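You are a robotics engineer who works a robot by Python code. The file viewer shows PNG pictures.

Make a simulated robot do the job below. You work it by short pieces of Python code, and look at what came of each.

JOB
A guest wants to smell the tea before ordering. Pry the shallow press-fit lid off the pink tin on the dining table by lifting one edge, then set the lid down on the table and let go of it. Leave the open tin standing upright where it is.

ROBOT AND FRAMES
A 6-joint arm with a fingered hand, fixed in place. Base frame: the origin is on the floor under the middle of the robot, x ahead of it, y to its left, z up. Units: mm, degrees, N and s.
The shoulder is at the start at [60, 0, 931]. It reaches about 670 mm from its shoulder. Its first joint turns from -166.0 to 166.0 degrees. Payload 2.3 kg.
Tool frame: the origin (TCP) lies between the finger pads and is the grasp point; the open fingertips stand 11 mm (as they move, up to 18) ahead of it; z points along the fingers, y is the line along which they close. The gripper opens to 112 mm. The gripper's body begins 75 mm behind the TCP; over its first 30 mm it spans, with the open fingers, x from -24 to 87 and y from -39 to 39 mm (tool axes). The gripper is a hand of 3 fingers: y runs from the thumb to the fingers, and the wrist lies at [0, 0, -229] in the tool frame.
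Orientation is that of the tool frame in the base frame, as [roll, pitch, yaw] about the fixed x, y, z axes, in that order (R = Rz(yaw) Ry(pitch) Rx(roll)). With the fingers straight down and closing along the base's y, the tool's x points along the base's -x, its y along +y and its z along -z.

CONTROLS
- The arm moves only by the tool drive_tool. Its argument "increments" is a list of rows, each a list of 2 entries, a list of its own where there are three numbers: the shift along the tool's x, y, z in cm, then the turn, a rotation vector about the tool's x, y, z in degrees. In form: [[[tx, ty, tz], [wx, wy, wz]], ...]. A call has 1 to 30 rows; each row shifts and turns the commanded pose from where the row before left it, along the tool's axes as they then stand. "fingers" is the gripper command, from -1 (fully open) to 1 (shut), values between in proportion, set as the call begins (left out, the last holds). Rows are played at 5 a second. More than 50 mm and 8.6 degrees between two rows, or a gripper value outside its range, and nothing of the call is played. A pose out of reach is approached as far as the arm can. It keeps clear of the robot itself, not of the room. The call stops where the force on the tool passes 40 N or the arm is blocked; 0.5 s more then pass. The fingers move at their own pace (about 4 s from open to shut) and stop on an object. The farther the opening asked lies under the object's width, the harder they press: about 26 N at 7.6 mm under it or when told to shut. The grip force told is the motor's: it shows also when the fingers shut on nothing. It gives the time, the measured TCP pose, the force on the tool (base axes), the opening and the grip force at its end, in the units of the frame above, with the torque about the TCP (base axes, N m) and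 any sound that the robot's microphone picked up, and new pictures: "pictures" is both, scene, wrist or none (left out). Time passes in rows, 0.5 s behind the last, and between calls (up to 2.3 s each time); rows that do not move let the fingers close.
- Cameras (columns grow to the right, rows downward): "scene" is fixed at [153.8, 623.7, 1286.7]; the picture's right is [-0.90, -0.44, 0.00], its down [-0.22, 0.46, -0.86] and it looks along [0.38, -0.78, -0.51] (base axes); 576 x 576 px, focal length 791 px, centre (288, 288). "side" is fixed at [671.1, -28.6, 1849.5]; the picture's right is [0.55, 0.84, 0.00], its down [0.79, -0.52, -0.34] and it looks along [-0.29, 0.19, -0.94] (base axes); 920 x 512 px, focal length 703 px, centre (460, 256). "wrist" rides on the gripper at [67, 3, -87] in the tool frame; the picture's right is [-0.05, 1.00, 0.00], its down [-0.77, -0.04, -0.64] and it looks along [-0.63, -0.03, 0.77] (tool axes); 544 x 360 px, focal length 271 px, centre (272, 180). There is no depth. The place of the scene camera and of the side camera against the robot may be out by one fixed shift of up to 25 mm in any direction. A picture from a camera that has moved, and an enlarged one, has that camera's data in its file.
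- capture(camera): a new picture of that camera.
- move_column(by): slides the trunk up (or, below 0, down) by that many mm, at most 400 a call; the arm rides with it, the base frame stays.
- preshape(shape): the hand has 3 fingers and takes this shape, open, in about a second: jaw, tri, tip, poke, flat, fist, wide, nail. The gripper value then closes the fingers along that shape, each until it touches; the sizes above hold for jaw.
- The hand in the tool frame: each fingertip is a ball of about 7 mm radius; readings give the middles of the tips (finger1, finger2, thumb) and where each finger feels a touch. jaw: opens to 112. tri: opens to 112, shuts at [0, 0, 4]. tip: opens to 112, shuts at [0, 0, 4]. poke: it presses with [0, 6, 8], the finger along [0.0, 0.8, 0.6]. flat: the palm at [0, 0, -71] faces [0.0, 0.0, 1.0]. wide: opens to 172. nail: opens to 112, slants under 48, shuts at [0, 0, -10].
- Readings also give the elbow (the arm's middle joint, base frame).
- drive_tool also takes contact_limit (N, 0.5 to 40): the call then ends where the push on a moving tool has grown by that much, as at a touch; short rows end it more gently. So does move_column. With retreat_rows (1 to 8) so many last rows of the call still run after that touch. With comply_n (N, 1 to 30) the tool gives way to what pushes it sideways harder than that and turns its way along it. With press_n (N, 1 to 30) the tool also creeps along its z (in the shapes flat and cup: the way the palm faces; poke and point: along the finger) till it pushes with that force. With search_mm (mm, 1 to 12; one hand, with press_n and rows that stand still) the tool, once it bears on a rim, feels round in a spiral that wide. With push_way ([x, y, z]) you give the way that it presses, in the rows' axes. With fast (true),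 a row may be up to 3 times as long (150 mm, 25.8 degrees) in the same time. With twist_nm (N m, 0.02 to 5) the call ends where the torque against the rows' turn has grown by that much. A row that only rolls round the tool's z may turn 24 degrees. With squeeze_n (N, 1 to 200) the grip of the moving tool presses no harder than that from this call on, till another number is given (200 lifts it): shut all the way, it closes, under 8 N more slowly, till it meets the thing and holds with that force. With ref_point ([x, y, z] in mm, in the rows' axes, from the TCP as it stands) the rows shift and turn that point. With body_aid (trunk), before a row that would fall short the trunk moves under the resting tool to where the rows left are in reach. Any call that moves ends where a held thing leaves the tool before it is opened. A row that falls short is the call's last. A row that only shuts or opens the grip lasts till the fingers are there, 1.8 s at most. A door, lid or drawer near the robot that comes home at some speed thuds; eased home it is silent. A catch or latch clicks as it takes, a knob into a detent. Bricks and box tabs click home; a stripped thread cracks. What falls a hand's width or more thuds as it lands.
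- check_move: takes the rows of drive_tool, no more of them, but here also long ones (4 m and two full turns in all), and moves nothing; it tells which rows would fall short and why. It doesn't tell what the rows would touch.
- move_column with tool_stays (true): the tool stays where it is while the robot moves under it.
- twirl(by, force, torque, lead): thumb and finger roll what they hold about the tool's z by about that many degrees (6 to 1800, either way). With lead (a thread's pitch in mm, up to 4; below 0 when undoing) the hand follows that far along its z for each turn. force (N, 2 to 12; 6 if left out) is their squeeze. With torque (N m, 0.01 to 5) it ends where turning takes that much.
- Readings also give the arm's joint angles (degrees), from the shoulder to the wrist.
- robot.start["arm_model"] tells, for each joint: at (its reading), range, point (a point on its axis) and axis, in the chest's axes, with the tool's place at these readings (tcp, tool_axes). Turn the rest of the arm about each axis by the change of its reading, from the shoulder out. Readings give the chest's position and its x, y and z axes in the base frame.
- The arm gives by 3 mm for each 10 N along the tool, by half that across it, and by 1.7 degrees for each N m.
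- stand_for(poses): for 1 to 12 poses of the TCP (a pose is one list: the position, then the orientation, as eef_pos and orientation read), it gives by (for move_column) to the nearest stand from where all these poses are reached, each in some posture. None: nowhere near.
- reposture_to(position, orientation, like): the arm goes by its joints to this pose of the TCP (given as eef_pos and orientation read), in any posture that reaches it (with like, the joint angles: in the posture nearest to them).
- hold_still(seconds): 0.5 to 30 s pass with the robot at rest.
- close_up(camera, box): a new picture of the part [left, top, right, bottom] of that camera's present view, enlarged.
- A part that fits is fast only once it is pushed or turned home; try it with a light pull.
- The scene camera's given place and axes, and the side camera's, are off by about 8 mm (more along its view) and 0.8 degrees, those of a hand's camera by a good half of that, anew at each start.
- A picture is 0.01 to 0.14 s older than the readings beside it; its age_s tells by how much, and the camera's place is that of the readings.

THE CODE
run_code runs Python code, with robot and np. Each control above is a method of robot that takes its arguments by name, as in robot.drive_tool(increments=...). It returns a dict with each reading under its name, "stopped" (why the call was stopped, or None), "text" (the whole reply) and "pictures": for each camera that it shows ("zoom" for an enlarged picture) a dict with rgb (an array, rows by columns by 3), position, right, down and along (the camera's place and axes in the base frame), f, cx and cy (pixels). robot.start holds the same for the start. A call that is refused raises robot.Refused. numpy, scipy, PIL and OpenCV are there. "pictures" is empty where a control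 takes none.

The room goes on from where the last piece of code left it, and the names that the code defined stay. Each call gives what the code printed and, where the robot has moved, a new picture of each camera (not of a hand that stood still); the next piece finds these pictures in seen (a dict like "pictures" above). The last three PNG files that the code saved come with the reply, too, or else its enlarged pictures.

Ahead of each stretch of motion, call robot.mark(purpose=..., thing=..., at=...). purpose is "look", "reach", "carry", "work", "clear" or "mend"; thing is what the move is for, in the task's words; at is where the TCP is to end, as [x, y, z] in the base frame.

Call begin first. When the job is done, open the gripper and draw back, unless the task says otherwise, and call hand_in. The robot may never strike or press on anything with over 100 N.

Request:
begin()

```text
The code runs in /workdir/runs/start0.
time_s: 0.0
eef_pos: [335.5, 122.7, 1015.2]
orientation: [-180.0, 0.1, 179.9]
force: [0.0, 0.0, 0.8]
moment: [0.01, 0.02, 0.02]
opening: 112.0
grasp_force: 0.1
shape: jaw
fingertips: [[10.0, 62.3, 4.1], [-9.2, 62.0, 5.0], [0.3, -62.9, 3.6]]
joint angles: [-23.6, 24.3, 0.0, 40.6, -64.9, 153.7, -131.3]
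elbow: [169.1, 48.9, 1128.0]
trunk travel left (down, up): [-286.0, 304.0]
chest position: [-0.8, 1.2, 932.1]
chest axes: [[1.0, -0.0002, 0.0005], [0.0002, 1.0, -0.0015], [-0.0005, 0.0015, 1.0]]
at 0 s; pictures: scene, wrist, side
```

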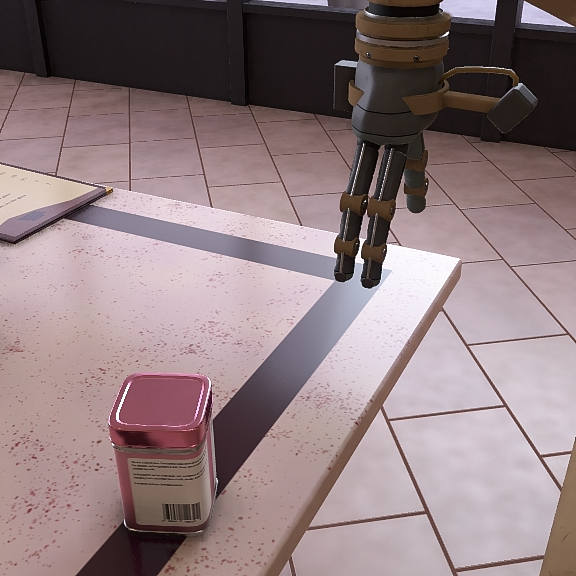

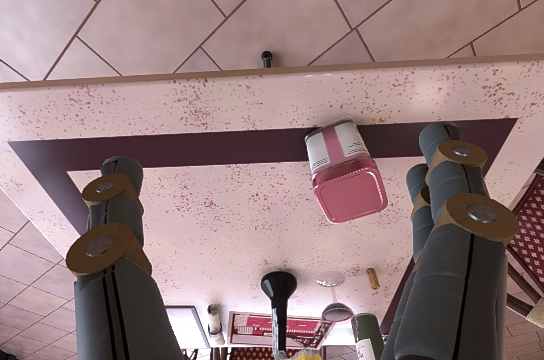

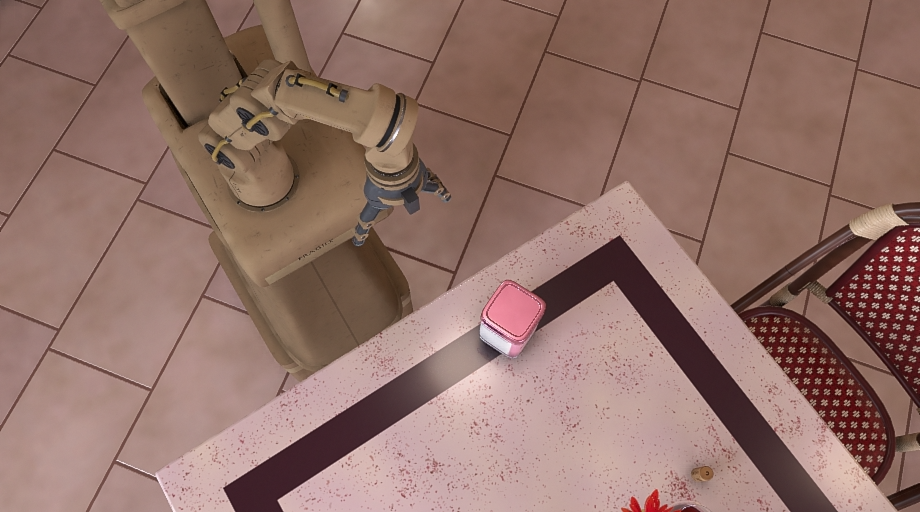

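```python
import json
print({k:v for k,v in robot.start.items() if k not in ('pictures',)})
for c,p in robot.start['pictures'].items():
    print(c,{k:v for k,v in p.items() if k!='rgb'})
z1=robot.close_up(camera='scene',box=[70,360,260,550])
z2=robot.close_up(camera='side',box=[460,265,570,375])
z3=robot.close_up(camera='wrist',box=[285,105,410,230])
for z in (z1,z2,z3):
    print({k:(v if k!='rgb' else v.shape) for k,v in z['pictures']['zoom'].items()})
```

```text
{'stopped': None, 'text': 'time_s: 0.0\neef_pos: [335.5, 122.7, 1015.2]\norientation: [-180.0, 0.1, 179.9]\nforce: [0.0, 0.0, 0.8]\nmoment: [0.01, 0.02, 0.02]\nopening: 112.0\ngrasp_force: 0.1\nshape: jaw\nfingertips: [[10.0, 62.3, 4.1], [-9.2, 62.0, 5.0], [0.3, -62.9, 3.6]]\njoint angles: [-23.6, 24.3, 0.0, 40.6, -64.9, 153.7, -131.3]\nelbow: [169.1, 48.9, 1128.0]\ntrunk travel left (down, up): [-286.0, 304.0]\nchest position: [-0.8, 1.2, 932.1]\nchest axes: [[1.0, -0.0002, 0.0005], [0.0002, 1.0, -0.0015], [-0.0005, 0.0015, 1.0]]', 'time_s': 0.0, 'eef_pos': [335.5, 122.7, 1015.2], 'orientation': [-180.0, 0.1, 179.9], 'force': [0.0, 0.0, 0.8], 'moment': [0.01, 0.02, 0.02], 'opening': 112.0, 'grasp_force': 0.1, 'shape': 'jaw', 'fingertips': [[10.0, 62.3, 4.1], [-9.2, 62.0, 5.0], [0.3, -62.9, 3.6]], 'joint angles': [-23.6, 24.3, 0.0, 40.6, -64.9, 153.7, -131.3], 'elbow': [169.1, 48.9, 1128.0], 'trunk travel left (down, up)': [-286.0, 304.0], 'chest position': [-0.8, 1.2, 932.1], 'chest axes': [[1.0, -0.0002, 0.0005], [0.0002, 1.0, -0.0015], [-0.0005, 0.0015, 1.0]], 'arm_model': {'at': [-23.57, 24.29, 0.0, 40.65, -64.89, 153.72, -131.3], 'range': [[-164.0, 164.0], [-84.0, 118.0], [0.0, 0.0], [2.0, 147.0], [-164.0, 164.0], [-164.0, 164.0], [-172.0, 172.0]], 'point': [[60.4, -1.2, -141.2], [60.4, -1.4, 0.1], [86.4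, 9.8, 62.6], [171.9, 46.9, 196.3], [216.4, 66.2, 252.1], [335.6, 118.1, 313.0], [335.7, 118.4, 243.0]], 'axis': [[-0.0005, 0.0015, -1.0], [-0.3999, 0.9165, 0.0016], [0.0, 0.0, 0.0], [-0.3999, 0.9165, 0.0016], [0.8305, 0.3616, 0.4237], [0.5724, 0.6516, -0.4977], [0.0003, 0.0035, -1.0]], 'slides': [False, False, False, False, False, False, False], 'tcp': [335.7, 118.9, 84.2], 'tool_axes': [[-1.0, 0.0011, -0.0003], [0.0011, 1.0, 0.0035], [0.0003, 0.0035, -1.0]]}}
scene {'position': array([ 153.8,  623.7, 1286.7]), 'right': array([-0.9002, -0.4354,  0.    ]), 'down': array([-0.2213,  0.4576, -0.8612]), 'along': array([ 0.375 , -0.7753, -0.5083]), 'f': 791.3, 'cx': 288.0, 'cy': 288.0, 'age_s': 0.112}
wrist {'position': array([ 266.8,  125.2, 1101.2]), 'right': array([0.0469, 0.9989, 0.0013]), 'down': array([ 0.7705, -0.037 ,  0.6363]), 'along': array([ 0.6357, -0.0288, -0.7714]), 'f': 270.9, 'cx': 272.0, 'cy': 180.0, 'age_s': 0.028}
side {'position': array([ 671.1,  -28.6, 1849.5]), 'right': array([0.5491, 0.8358, 0.    ]), 'down': array([ 0.7853, -0.5159, -0.3423]), 'along': array([-0.2861,  0.1879, -0.9396]), 'f': 703.4, 'cx': 460.0, 'cy': 256.0, 'age_s': 0.111}
{'position': array([ 153.8,  623.7, 1286.7]), 'right': array([-0.9002, -0.4354,  0.    ]), 'down': array([-0.2213,  0.4576, -0.8612]), 'along': array([ 0.375 , -0.7753, -0.5083]), 'f': 2398.8, 'cx': 660.9, 'cy': -218.3, 'age_s': 0.112, 'rgb': (576, 576, 3)}
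{'position': array([ 671.1,  -28.6, 1849.5]), 'right': array([0.5491, 0.8358, 0.    ]), 'down': array([ 0.7853, -0.5159, -0.3423]), 'along': array([-0.2861,  0.1879, -0.9396]), 'f': 3273.8, 'cx': 204.0, 'cy': -41.9, 'age_s': 0.111, 'rgb': (512, 920, 3)}
{'position': array([ 266.8,  125.2, 1101.2]), 'right': array([0.0469, 0.9989, 0.0013]), 'down': array([ 0.7705, -0.037 ,  0.6363]), 'along': array([ 0.6357, -0.0288, -0.7714]), 'f': 780.1, 'cx': 54.6, 'cy': 216.0, 'age_s': 0.028, 'rgb': (360, 544, 3)}
at 0 s; pictures: 002_zoom.png, 003_zoom.png, 004_zoom.png
```

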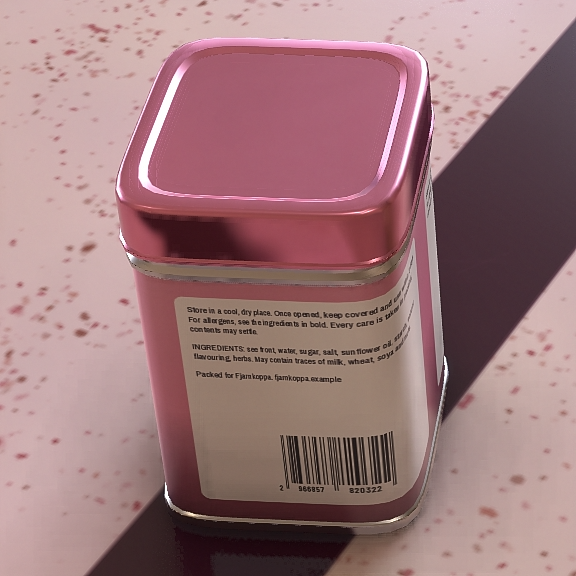

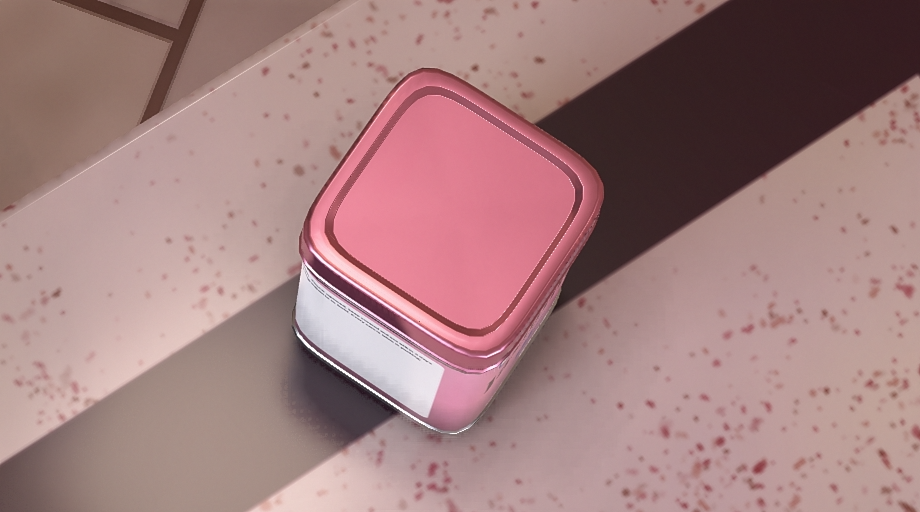

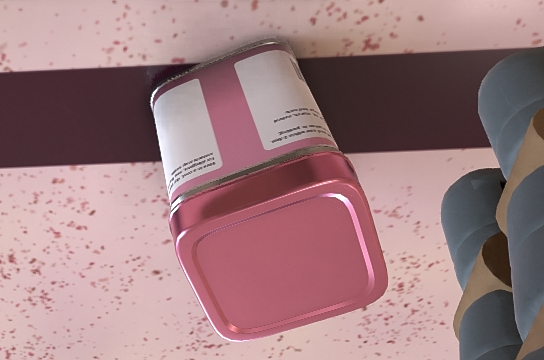

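```python
P0=robot.start['pictures']
Z1=z1['pictures']['zoom'];Z2=z2['pictures']['zoom'];Z3=z3['pictures']['zoom']
def ray(p,u,v):
    d=np.array(p['along'])+np.array(p['right'])*(u-p['cx'])/p['f']+np.array(p['down'])*(v-p['cy'])/p['f']
    return np.array(p['position'],float),d/np.linalg.norm(d)
def tri(*obs):
    A=np.zeros((3,3));b=np.zeros(3);rs=[ray(*o) for o in obs]
    for o,d in rs:
        M=np.eye(3)-np.outer(d,d);A+=M;b+=M@o
    x=np.linalg.solve(A,b)
    return x,[np.linalg.norm(np.cross(x-o,d)) for o,d in rs]
def onz(p,u,v,z):
    o,d=ray(p,u,v);return o+d*(z-o[2])/d[2]
def proj(p,X):
    X=np.asarray(X,float)-p['position']
    return np.stack([p['cx']+p['f']*(X@p['right'])/(X@p['along']),p['cy']+p['f']*(X@p['down'])/(X@p['along'])],-1)
np.set_printoptions(precision=2,suppress=True)
a=(Z1,279,120);b=(Z2,454,210);c=(Z3,283,263)
print(tri(a,b),tri(a,c),tri(b,c),tri(a,b,c),sep='\n')
# table corners
print('tbl corner',tri((P0['scene'],461,260),(P0['side'],156,474)))
print('band corner',tri((P0['scene'],391,270),(P0['side'],224,487),(P0['wrist'],8,142)))
print('band corner',tri((P0['side'],621,236),(P0['wrist'],517,118)))
print('band corner',tri((P0['side'],224,487),(P0['wrist'],8,142)))
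print('band corner',tri((P0['scene'],391,270),(P0['wrist'],8,142)))
print('band corner',tri((P0['scene'],391,270),(P0['side'],224,487)))
z4=robot.close_up(camera='scene',box=[100,365,220,485])
z5=robot.close_up(camera='scene',box=[310,170,440,300])
z6=robot.close_up(camera='side',box=[330,140,470,260])
```

```text
(array([483.32, 188.89, 860.15]), [np.float64(0.5299129663414658), np.float64(0.5299129663414139)])
(array([474.42, 204.47, 877.69]), [np.float64(3.3917589103757746), np.float64(3.391758910376063)])
(array([483.5 , 196.34, 871.9 ]), [np.float64(10.181616234058522), np.float64(10.1816162340585)])
(array([481.88, 196.56, 868.97]), [np.float64(3.9824755529259726), np.float64(9.959590915464364), np.float64(10.935855178804609)])
tbl corner (array([ 369.7 , -384.11,  741.  ]), [np.float64(4.757890570640872), np.float64(4.757890570640888)])
band corner (array([ 452.49, -296.61,  748.69]), [np.float64(11.156927876058353), np.float64(6.775158009395271), np.float64(17.037754103783968)])
band corner (array([452.88, 438.11, 766.41]), [np.float64(8.698993689064034), np.float64(8.698993689063924)])
band corner (array([ 457.86, -294.91,  747.72]), [np.float64(11.675393007065583), np.float64(11.675393007065491)])
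band corner (array([ 420.3 , -207.22,  809.2 ]), [np.float64(8.530225083599198), np.float64(8.530225083599335)])
band corner (array([ 446.03, -304.47,  746.83]), [np.float64(2.6257522424884634), np.float64(2.625752242488435)])
at 0 s; pictures: 005_zoom.png, 006_zoom.png, 007_zoom.png
```

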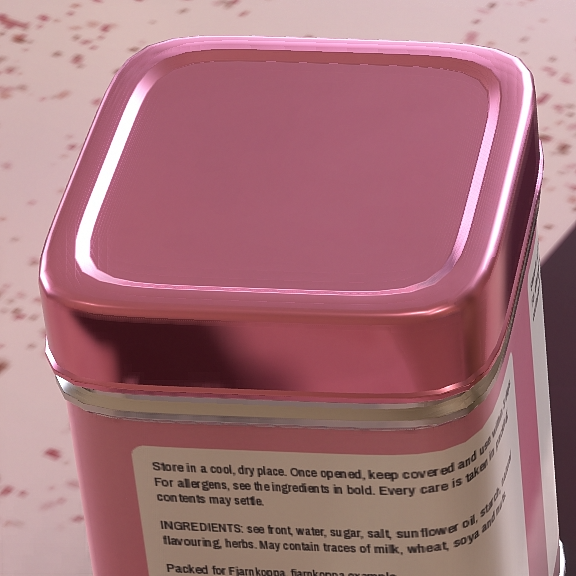

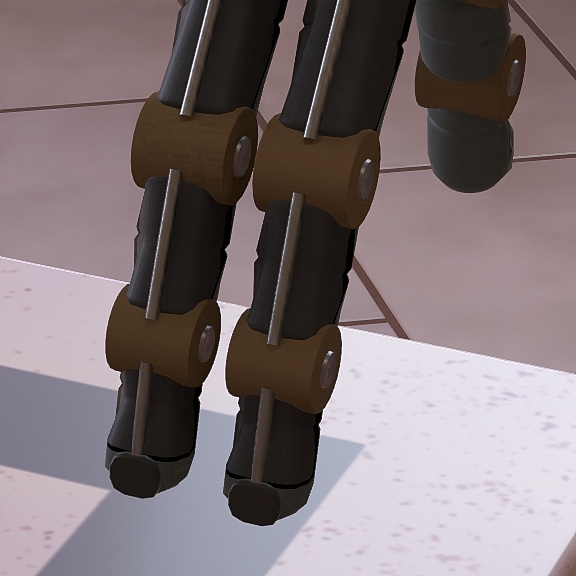

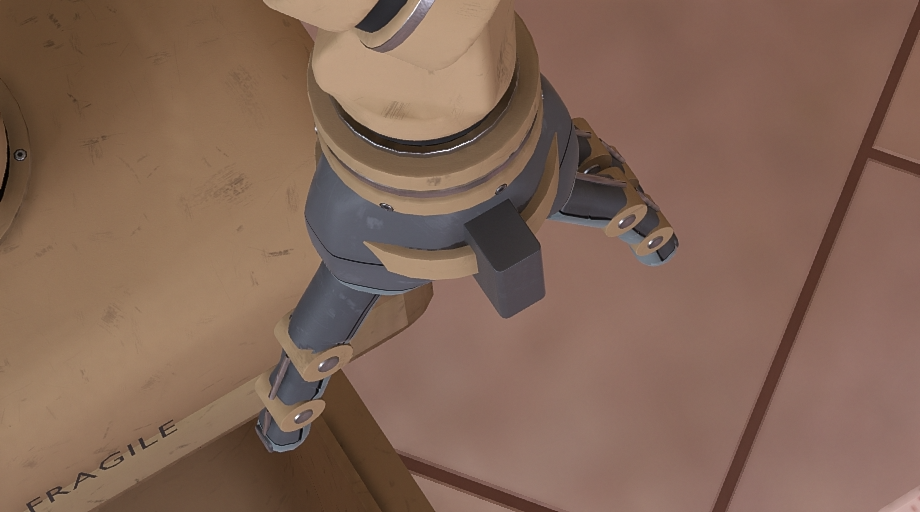

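```python
from scipy.spatial.transform import Rotation as Rot
from PIL import Image, ImageDraw
def RR(o): return Rot.from_euler('xyz',o,degrees=True).as_matrix()
s=robot.start
R0=RR(s['orientation']);p0=np.array(s['eef_pos'])
tips=p0+np.array(s['fingertips'])@R0.T
print(tips)
Z4=z4['pictures']['zoom'];Z5=z5['pictures']['zoom'];Z6=z6['pictures']['zoom']
print(proj(Z5,tips),Z5['f']);print(proj(Z6,tips),Z6['f']);print(proj(P0['wrist'],tips))
def overlay(p,pts,name,r=7,scale=1):
    im=Image.fromarray(np.asarray(p['rgb']).astype('uint8'));im=im.resize((im.width*scale,im.height*scale),Image.LANCZOS);d=ImageDraw.Draw(im)
    for X in pts:
        u,v=proj(p,X)*scale;rr=r*p['f']/((X-p['position'])@p['along'])*scale
        d.ellipse([u-rr,v-rr,u+rr,v+rr],outline=(0,255,0))
    im.save(name)
overlay(Z5,tips,'a.png');overlay(Z6,tips,'b.png');overlay(P0['wrist'],tips,'c.png',scale=2)
```

```text
[[ 325.62  185.02 1011.08]
 [ 344.82  184.68 1010.22]
 [ 335.1    59.8  1011.6 ]]
[[136.39 513.77]
 [ 24.29 490.71]
 [349.95 189.9 ]] 3506.0
[[679.85 188.82]
 [713.07 237.85]
 [347.18 419.36]] 3001.0
[[432.69 143.33]
 [416.46 180.04]
 [124.64 175.33]]
at 0 s; pictures: a.png, b.png, c.png
```

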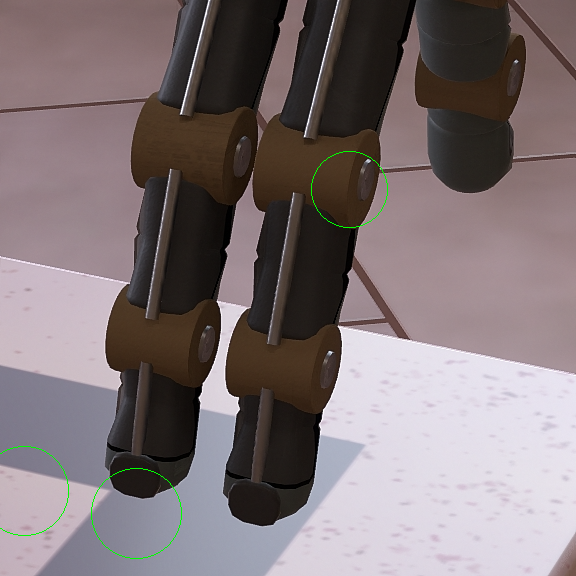

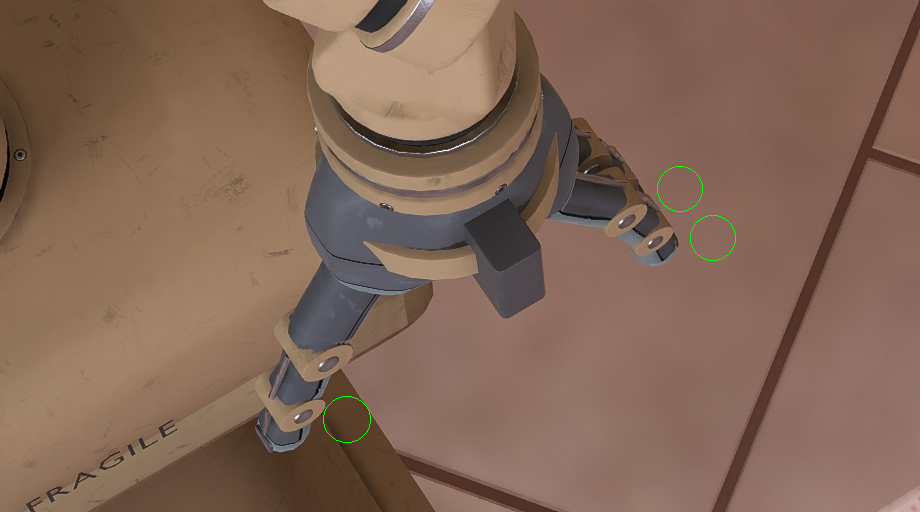

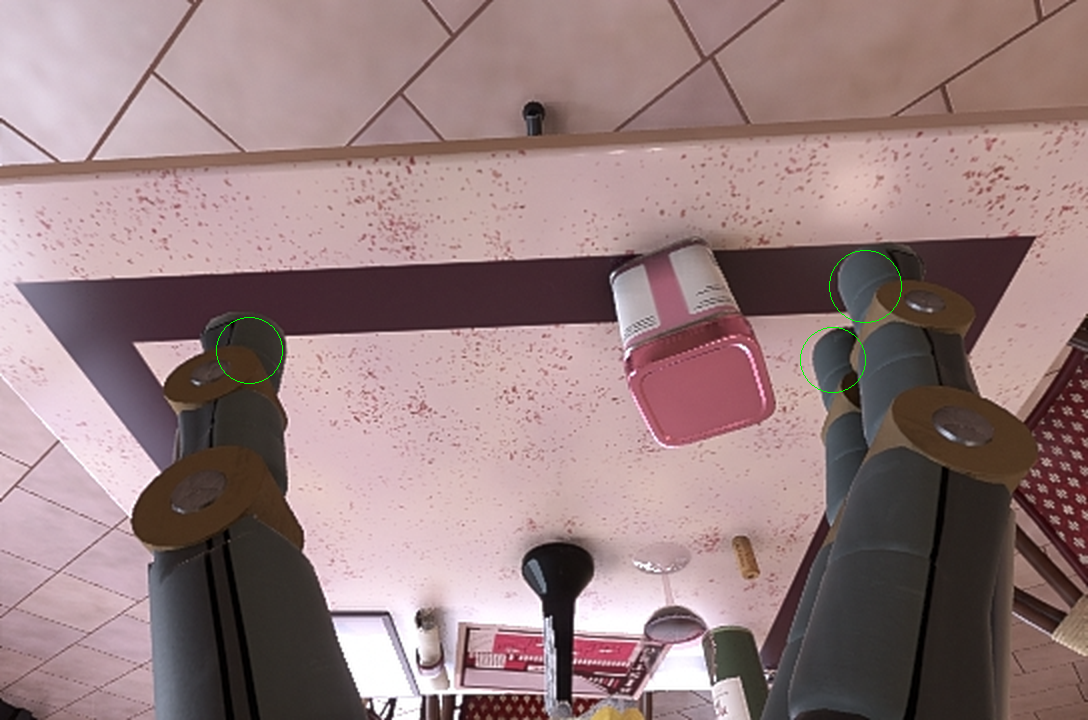

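```python
def zoom(cam,u,v,h):
    W,H={'scene':(576,576),'side':(920,512),'wrist':(544,360)}[cam]
    l=int(np.clip(u-h,0,W-2*h));t=int(np.clip(v-h,0,H-2*h))
    return robot.close_up(camera=cam,box=[l,t,l+2*h,t+2*h])['pictures']['zoom']
A1=zoom('side',225,470,42);A2=zoom('side',620,235,56);A3=zoom('scene',400,270,72)
```

```text
at 0 s; pictures: 008_zoom.png, 009_zoom.png, 010_zoom.png
```

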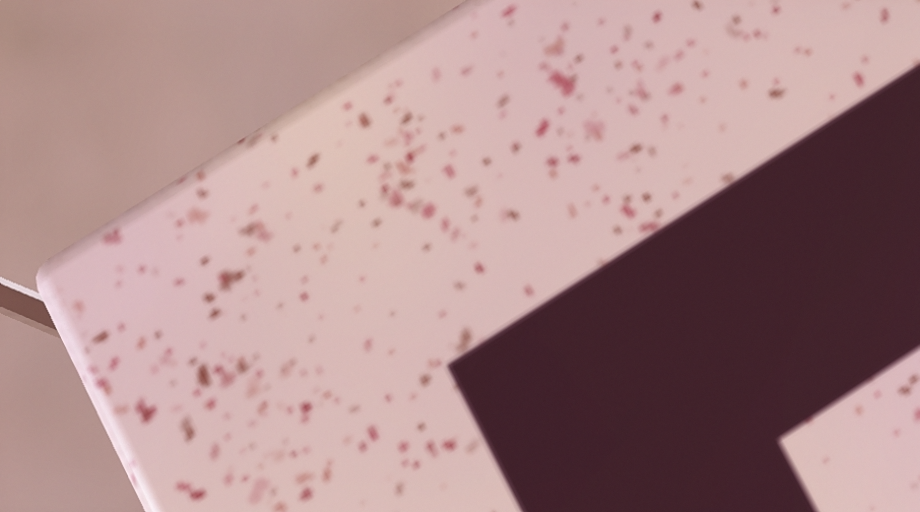

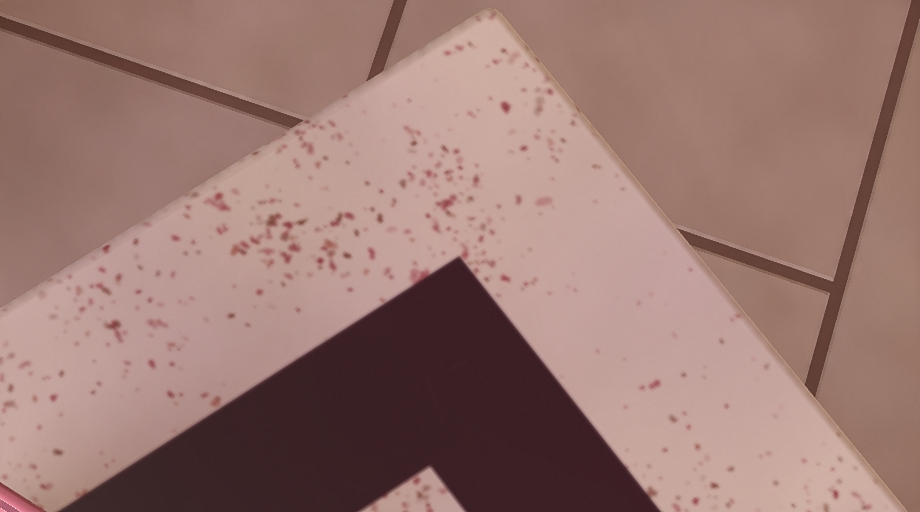

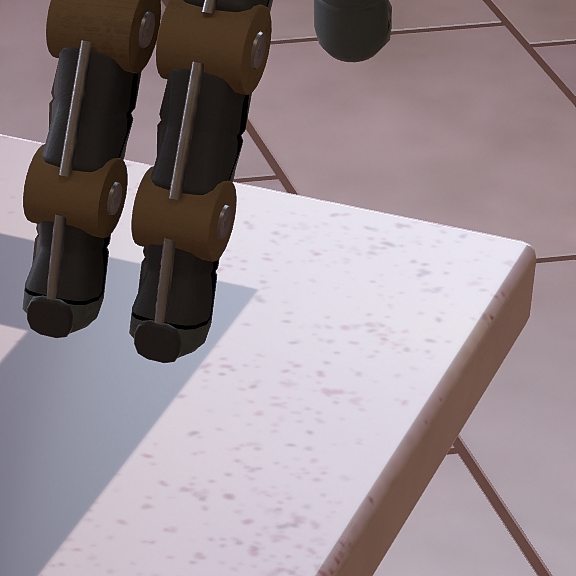

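```python
B1=zoom('wrist',45,160,30);B2=zoom('wrist',495,140,30);B3=zoom('wrist',345,172,56)
```

```text
at 0 s; pictures: 011_zoom.png, 012_zoom.png, 013_zoom.png
```

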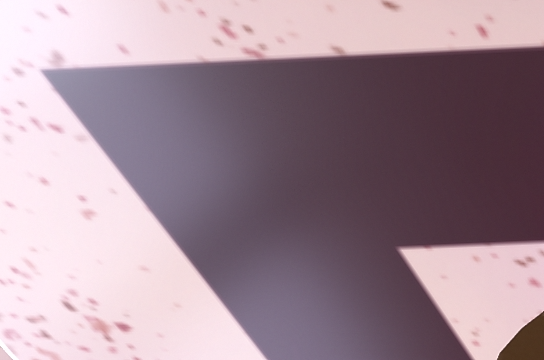

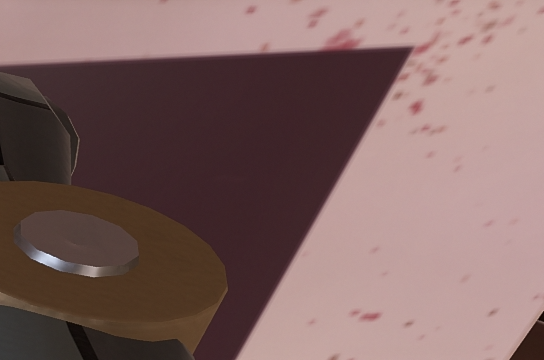

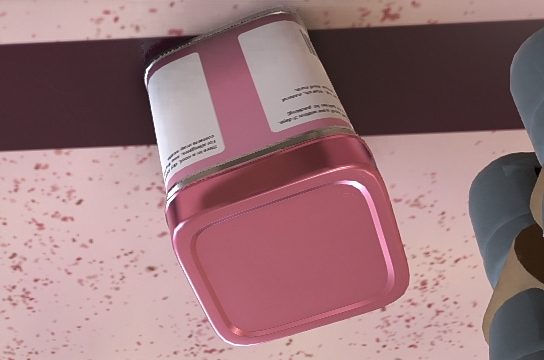

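```python
from scipy.optimize import least_squares
def corr(p,dp,dr):
    q=dict(p);M=Rot.from_rotvec(np.radians(dr)).as_matrix()
    q['position']=np.array(p['position'])+dp
    for k in('right','down','along'):q[k]=M@np.array(p[k])
    return q
def camc(x,name,p):
    if name=='scene':return corr(p,x[0:3]+x[3:6],x[6:9])
    if name=='side':return corr(p,x[0:3]+x[9:12],x[12:15])
    return corr(p,x[15:18],x[18:21])
panel=[('scene',Z4,[(200,61),(330,62),(440,68),(480,88),(488,115),(474,190),(455,255),(430,280),(390,288),(250,285),(130,278),(98,264),(92,235),(118,160),(150,90),(170,68)]),
('side',Z2,[(433,95),(500,126),(555,162),(575,190),(568,218),(535,275),(500,318),(478,328),(455,323),(395,292),(345,256),(333,230),(342,203),(375,147),(410,104)]),
('wrist',B3,[(345,185),(365,200),(378,235),(387,275),(378,293),(350,305),(300,320),(248,330),(228,323),(210,290),(196,248),(203,232),(225,220),(285,198)])]
tp=[[('side',A1,448,366),('scene',A3,259,289),('wrist',B1,41,70)],
    [('side',A1,779,439),('wrist',B1,398,248)],
    [('side',A2,459,256),('wrist',B2,414,46)],
    [('side',A1,44,274),('scene',A3,526,244)]]
ft=[('scene',Z5,0,272,473),('scene',Z5,1,155,448),('scene',Z5,2,468,155),('side',Z6,1,654,243),('side',Z6,2,287,428),
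    ('wrist',P0['wrist'],0,437,141),('wrist',P0['wrist'],1,422,179),('wrist',P0['wrist'],2,125,174)]
def res(x):
    r=list(x[0:3]/13)+list(x[3:6]/6)+list(x[6:9]/.5)+list(x[9:12]/6)+list(x[12:15]/.5)+list(x[15:18]/3)+list(x[18:21]/.3)
    zt=x[21];cx,cy,cz,yaw,a,b,n=x[22:29]
    for nm,p,pts in panel:
        q=camc(x,nm,p)
        for u,v in pts:
            X=onz(q,u,v,cz)[:2]-[cx,cy];c,s_=np.cos(np.radians(yaw)),np.sin(np.radians(yaw))
            e,f=c*X[0]+s_*X[1],-s_*X[0]+c*X[1]
            r.append(((abs(e/a)**n+abs(f/b)**n)**(1/n)-1)*a/0.6)
    for i,obs in enumerate(tp):
        X=np.array([x[29+2*i],x[30+2*i],zt])
        for nm,p,u,v in obs:
            q=camc(x,nm,p);r+=list((proj(q,X)-[u,v])/q['f']/0.001)
    for nm,p,i,u,v in ft:
        q=camc(x,nm,p);D=(tips[i]-q['position'])@q['along']
        r+=list((proj(q,tips[i])-[u,v])/q['f']*D/1.0)
    return np.array(r)
x0=np.r_[np.zeros(21),750,483,197,865,-20,28,28,5,450,-300,500,-250,450,440,370,-380]
sol=least_squares(res,x0);X=sol.x
cov=np.linalg.inv(sol.jac.T@sol.jac);sd=np.sqrt(np.diag(cov))
print(X[:21].reshape(-1,3));print(X[21:]);print(sd[21:]);print(sol.cost);print(sol.fun)
```

```text
[[13.44  2.25 -7.81]
 [ 4.32 -2.79 -8.11]
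 [-0.29 -0.38  0.27]
 [-1.46  3.27  6.45]
 [ 0.78  0.18  0.04]
 [ 1.38 -0.29 -1.19]
 [-0.21  0.12 -0.32]]
[ 752.    492.62  206.42  865.62  -21.87   39.21   39.21    1.24  459.6
 -282.63  518.53 -223.52  458.8   458.71  386.65 -355.01]
[2.66 1.27 0.93 1.58 0.43 0.32 0.35 0.02 2.06 3.4  2.25 2.95 1.84 2.94
 2.16 4.  ]
35.392880627557616
[ 1.03  0.17 -0.6   0.72 -0.47 -1.35 -0.59 -0.77  0.53 -0.24  0.54  1.07
  1.55  0.35  0.08  0.46 -0.1  -0.4  -0.69  0.41 -1.08  0.95 -2.15 -0.39
 -1.81 -0.03 -0.86  1.65 -0.05  0.71 -2.51  0.03 -0.58  1.12 -1.3   0.33
  0.08 -0.01 -0.13  1.46 -0.62  0.61  0.17  0.23 -1.58  0.04  0.97  2.24
 -0.56  0.04  0.28  1.18 -0.86  1.11 -0.58  0.69  1.03  0.57 -1.19 -1.8
  2.55 -0.1  -0.46 -0.19  0.22 -0.5  -0.2   0.   -0.62  0.53 -0.1  -0.09
  0.01  0.17  0.04 -0.1  -0.41 -0.89 -0.02  0.31 -0.02 -0.01 -0.02  0.02
 -0.56  0.52 -0.58  0.88  0.16 -0.06 -0.81  0.73 -0.93 -1.09  0.52  0.35
 -0.21  0.22  0.04  0.56]
at 0 s; pictures: none, as the robot has not moved
```

```python
x0=X.copy();x0[25:29]=[23,30,30,5]
sol=least_squares(res,x0);X=sol.x
cov=np.linalg.inv(sol.jac.T@sol.jac);sd=np.sqrt(np.diag(cov))
print(X[:21].reshape(-1,3));print(X[21:]);print(sd[21:]);print(sol.cost)
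def sup(c,z,yaw,a,b,n,N=100):
    t=np.linspace(0,2*np.pi,N);e=a*np.sign(np.cos(t))*abs(np.cos(t))**(2/n);f=b*np.sign(np.sin(t))*abs(np.sin(t))**(2/n)
    cc,ss=np.cos(np.radians(yaw)),np.sin(np.radians(yaw))
    return np.c_[c[0]+cc*e-ss*f,c[1]+ss*e+cc*f,np.full(N,z)]
def drawc(p,curves,name,scale=2):
    im=Image.fromarray(np.asarray(p['rgb']).astype('uint8'));im=im.resize((im.width*scale,im.height*scale),Image.LANCZOS);d=ImageDraw.Draw(im)
    cols=[(0,255,0),(0,255,255),(255,255,0),(0,0,255),(255,128,0),(255,255,255)]
    for i,C in enumerate(curves):
        d.line([tuple(q) for q in proj(p,C)*scale],fill=cols[i%6])
    im.save(name)
c=X[22:24];zc=X[24];yw=X[25]
cur=[sup(c,zc,yw,X[26],X[27],X[28]),sup(c,zc-1.5,yw,37.5,37.5,X[28]),sup(c,zc-15,yw,37.5,37.5,X[28]),sup(c,X[21]+1,yw,37,37,X[28])]
drawc(camc(X,'scene',Z1),cur,'a.png');drawc(camc(X,'side',Z2),cur,'b.png');drawc(camc(X,'wrist',B3),cur,'c.png')
```

```text
[[13.75  2.11 -7.  ]
 [ 4.23 -2.38 -8.07]
 [-0.25 -0.28  0.28]
 [-1.3   2.83  6.58]
 [ 0.8   0.19  0.05]
 [ 1.55 -0.31 -1.02]
 [-0.18  0.23 -0.32]]
[ 750.99  492.6   206.62  865.1    23.15   31.26   31.37    4.85  459.48
 -283.29  518.49 -224.    458.78  459.69  386.53 -355.76]
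[2.74 1.3  0.95 1.63 0.62 0.28 0.27 0.26 2.08 3.47 2.28 3.01 1.89 2.99
 2.18 4.08]
19.845372936329724
at 0 s; pictures: a.png, b.png, c.png
```

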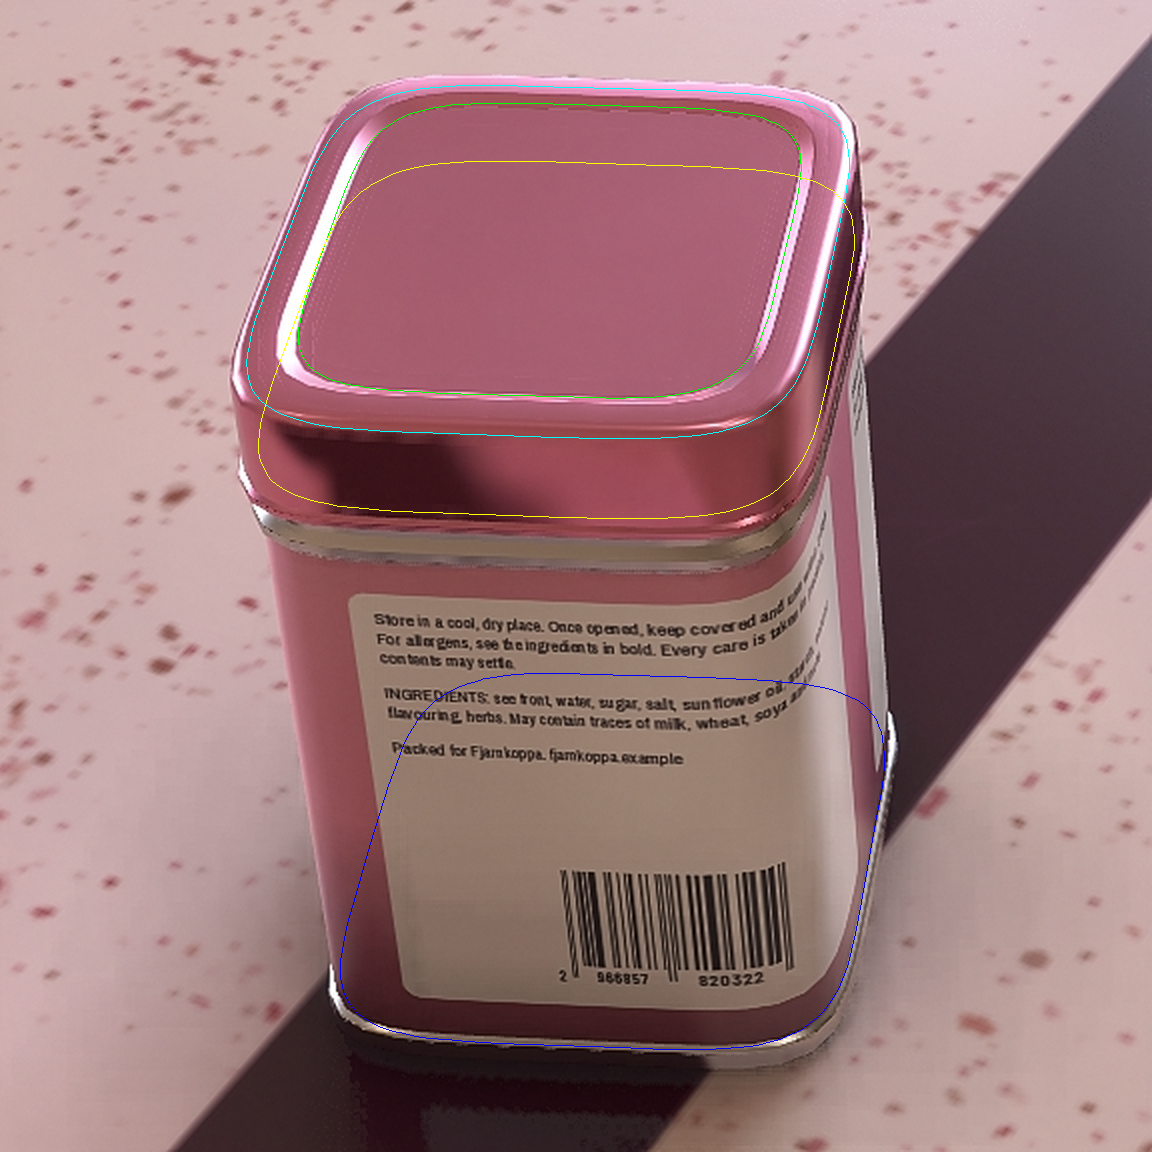

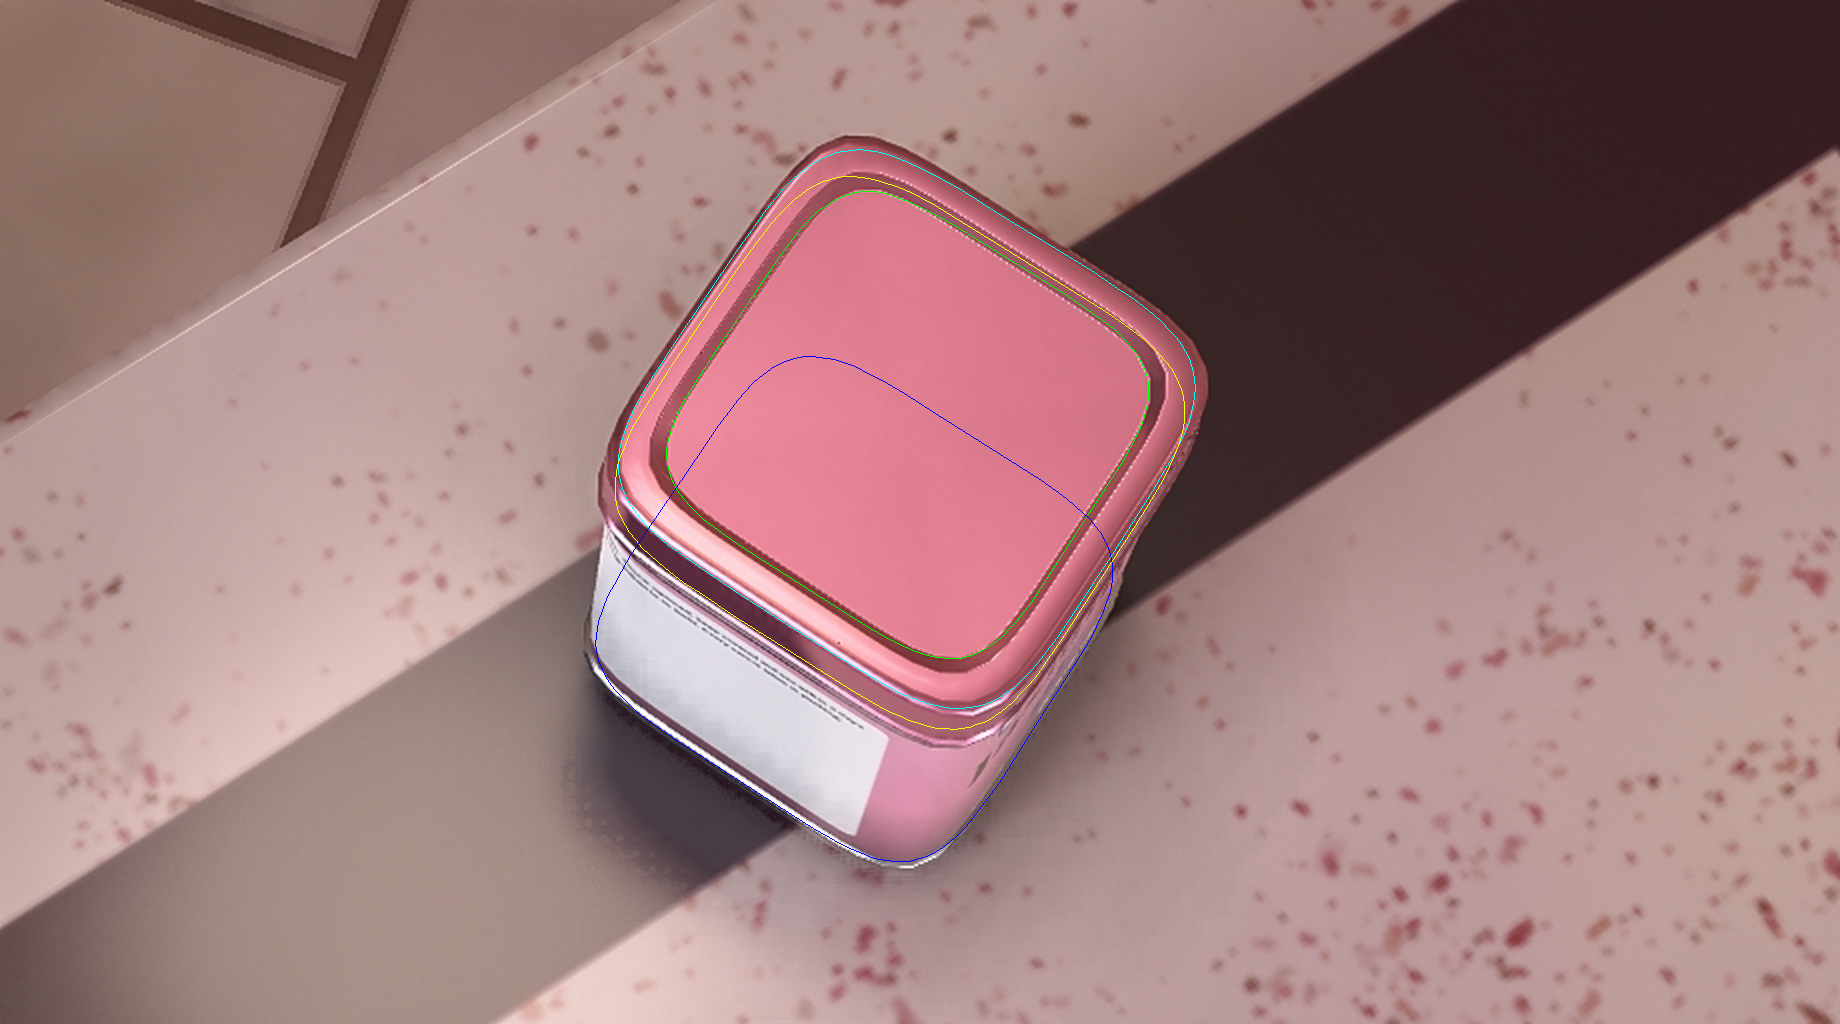

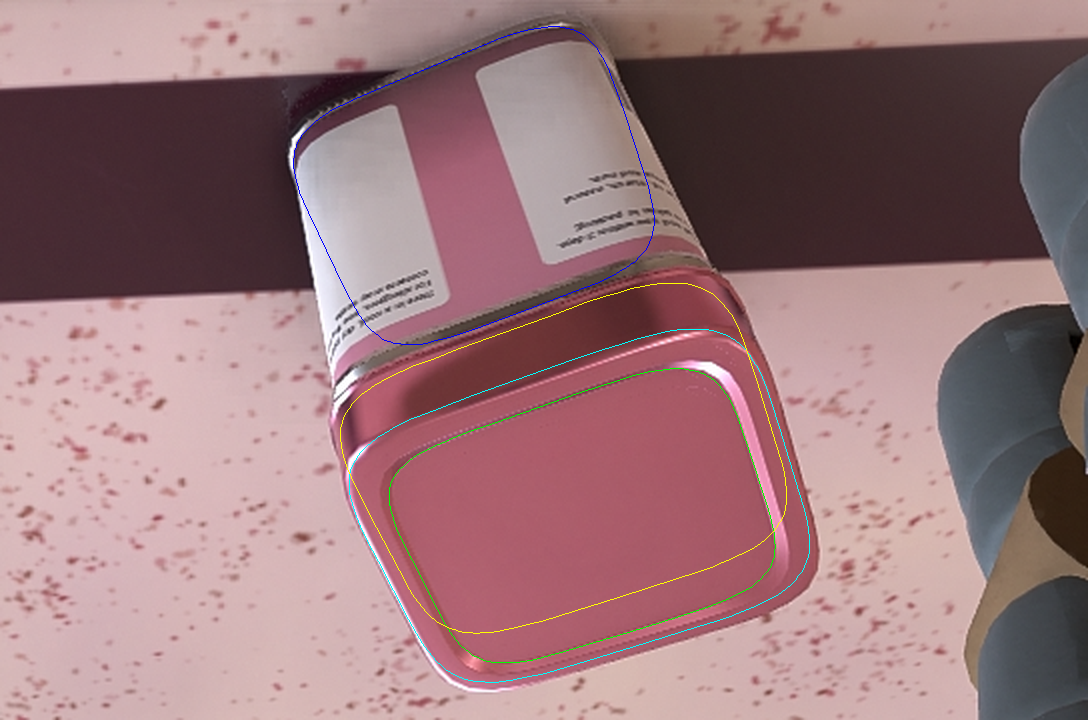

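```python
from scipy.spatial.transform import Slerp
def rows_for(p,R,poses):
    rows=[]
    for q,S in poses:
        t=R.T@(np.array(q)-p)/10;w=np.degrees(Rot.from_matrix(R.T@S).as_rotvec())
        rows.append([t.tolist(),w.tolist()]);p,R=np.array(q),S
    return rows
def bez(pts,Ra,Rb,n,rot_end=1.0):
    out=[];sl=Slerp([0,1],Rot.from_matrix([Ra,Rb]))
    for i in range(1,n+1):
        u=i/n;t=0.5*u+0.5*(3*u*u-2*u**3);Q=[np.array(q,float) for q in pts]
        while len(Q)>1:Q=[(1-t)*a+t*b for a,b in zip(Q[:-1],Q[1:])]
        out.append((Q[0],sl(min(1,t/rot_end)).as_matrix()))
    return out
def pose(r):return np.array(r['eef_pos']),RR(r['orientation'])
C=np.array([492.6,206.6]);Rg=RR([180,0,113.2])
print(Rg)
path=bez([p0,[C[0]-15,C[1]-8,1000],[C[0],C[1],893]],R0,Rg,12)
rows=rows_for(p0,R0,path)
print(np.array([[np.linalg.norm(a)*10,np.linalg.norm(b)] for a,b in rows]).T)
print(robot.check_move(increments=rows+[[[0,0,3.2],[0,0,0]],[[0,0,0],[15,0,0]],[[0,0,0],[-30,0,0]]])['text'])
```

```text
[[-0.39  0.92  0.  ]
 [ 0.92  0.39  0.  ]
 [ 0.    0.   -1.  ]]
[[16.31 20.73 23.34 24.37 24.17 23.15 21.72 20.16 18.52 16.65 14.24 10.99]
 [ 3.44  4.59  5.52  6.21  6.68  6.91  6.91  6.68  6.21  5.52  4.59  3.44]]
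would fall short: row 1, 2, 3, 4, 5, 6, 7, 8, 9, 10, 11, 12, 13, 14, 15 (row 1: joint 5 at its end (1 is at the shoulder); short by 5.0 mm and 1.0 degrees; another posture of the arm reaches the last pose; with body_aid the robot looks for a place from which the rows are in reach)
fingertips at the last pose, as now bent (base frame): [[544.0, 239.0, 872.0], [552.0, 220.0, 872.0], [437.0, 182.0, 840.0]]
at 0 s; pictures: scene, wrist, side
```

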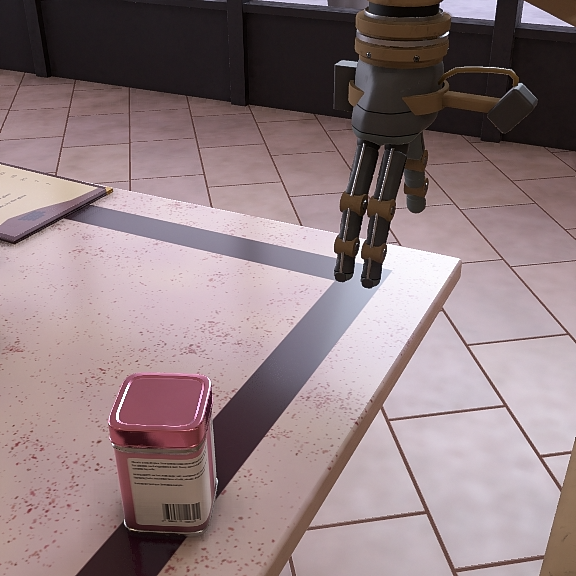

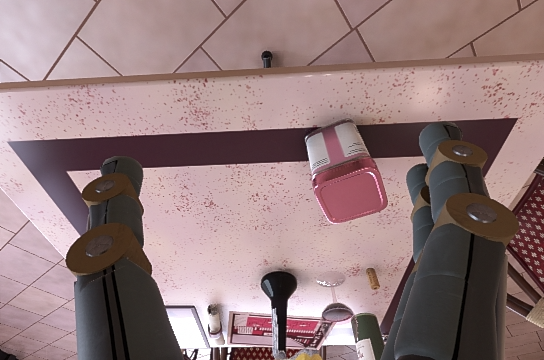

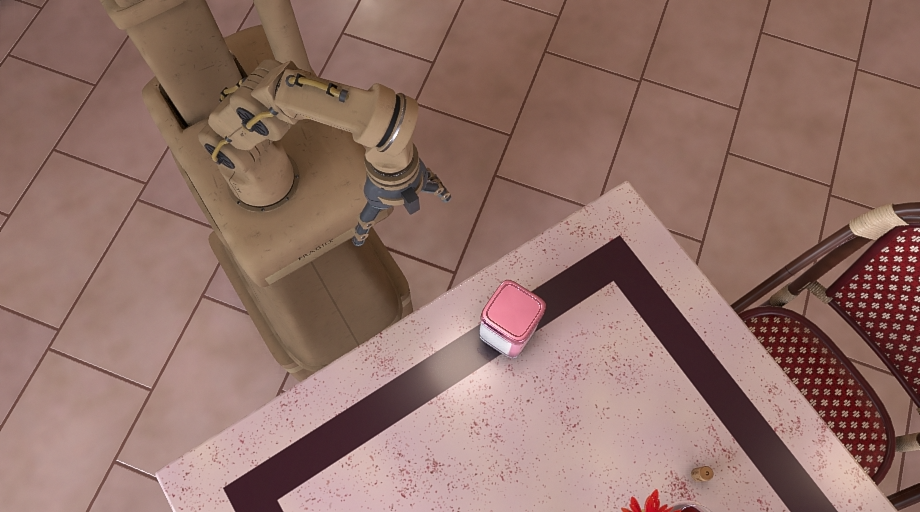

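```python
am=robot.start['arm_model']
def fk(q,chest,cax=np.eye(3)):
    T=np.eye(4)
    for i in range(7):
        ax=np.array(am['axis'][i])
        if np.linalg.norm(ax)<.5:continue
        M=Rot.from_rotvec(ax/np.linalg.norm(ax)*np.radians(q[i]-am['at'][i])).as_matrix();pt=np.array(am['point'][i])
        A=np.eye(4);A[:3,:3]=M;A[:3,3]=pt-M@pt;T=T@A
    p=T[:3,:3]@am['tcp']+T[:3,3];R=T[:3,:3]@np.array(am['tool_axes']).T
    return chest+cax.T@p,cax.T@R
ch=np.array(s['chest position']);cax=np.array(s['chest axes'])
print(fk(am['at'],ch,cax))
idx=[0,1,3,4,5,6]
def ik(p,R,q0,dz=0):
    def f(y):
        q=np.zeros(7);q[idx]=y;a,B=fk(q,ch+[0,0,dz],cax)
        return np.r_[a-p,np.degrees(Rot.from_matrix(B@R.T).as_rotvec())*5]
    lo=np.array(am['range'])[idx,0];hi=np.array(am['range'])[idx,1]
    so=least_squares(f,np.clip(np.array(q0)[idx],lo+.01,hi-.01),bounds=(lo,hi));q=np.zeros(7);q[idx]=so.x
    return q,np.linalg.norm(so.fun)
for dz in (0,60,120):
    q=np.array(am['at']);print('dz',dz)
    for pp,RRr in (path if dz==0 else path[-1:])+[(np.r_[C,862],Rg)]:
        q,e=ik(pp,RRr,q,dz);print(q,round(e,1))
    for a in(15,-15):
        print(a,ik(np.r_[C,870],Rg@Rot.from_rotvec([np.radians(a),0,0]).as_matrix(),q,dz))
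    print('place',ik(np.array([520,40,763]),Rg,q,dz))
```

```text
(array([ 334.88,  120.16, 1016.29]), array([[-1.,  0.,  0.],
       [ 0.,  1.,  0.],
       [-0.,  0., -1.]]))
dz 0
[ -24.27   30.99    0.     30.48  -74.36  164.   -136.53] 3.2
[ -24.5    35.4     0.     25.07  -74.36  164.   -131.71] 12.2
[ -24.73   40.23    0.     19.12  -74.36  164.   -125.96] 22.8
[ -24.93   43.99    0.     15.59  -69.43  158.68 -114.62] 33.9
[-25.1   46.2    0.    15.58 -61.26 149.26 -99.59] 43.8
[-25.24  48.46   0.    15.58 -55.55 142.07 -86.84] 51.8
[-25.34  50.73   0.    15.58 -51.29 136.25 -75.56] 57.3
[-25.42  52.95   0.    15.58 -48.02 131.49 -65.54] 60.4
[-25.47  55.06   0.    15.58 -45.5  127.62 -56.76] 61.4
[-25.51  57.     0.    15.58 -43.58 124.53 -49.3 ] 60.7
[-25.52  58.66   0.    15.58 -42.16 122.16 -43.27] 59.1
[-25.53  59.95   0.    15.58 -41.19 120.49 -38.85] 57.3
[-25.53  63.48   0.    15.58 -39.06 116.69 -36.72] 48.6
15 (array([-25.25,  63.93,   0.  ,  15.58, -47.13, 131.11, -45.5 ]), np.float64(96.01478944561788))
-15 (array([-25.86,  61.81,   0.  ,  15.58, -33.98, 105.41, -30.7 ]), np.float64(4.373940451122629))
place (array([ -4.99,  75.06,   0.  ,  15.58, -33.4 , 105.62, -51.6 ]), np.float64(17.161998898804704))
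dz 60
[-25.53  66.87   0.    15.58 -37.03 112.91 -34.7 ] 41.8
[-25.53  70.56   0.    15.58 -34.86 108.64 -32.53] 36.0
15 (array([-25.26,  70.56,   0.  ,  15.58, -41.73, 122.41, -40.12]), np.float64(83.37803454195732))
-15 (array([-25.86,  75.81,   0.  ,   2.  , -34.64, 106.77, -31.34]), np.float64(6.89420802033128))
place (array([ -4.99,  82.58,   0.  ,  15.58, -29.04,  95.95, -47.24]), np.float64(14.138891902248059))
dz 120
[-25.53  74.06   0.    15.58 -32.84 104.45 -30.51] 32.0
[-25.53  77.83   0.    15.58 -30.7   99.78 -28.37] 29.2
15 (array([-25.27,  77.34,   0.  ,  15.58, -36.67, 113.29, -35.12]), np.float64(76.3099834685171))
-15 (array([-25.86,  83.62,   0.  ,   2.  , -30.37,  97.44, -26.97]), np.float64(14.500677689159081))
place (array([ -4.99,  90.12,   0.  ,  15.58, -24.9 ,  85.7 , -43.1 ]), np.float64(17.292127710366895))
at 0 s; pictures: none, as the robot has not moved
```

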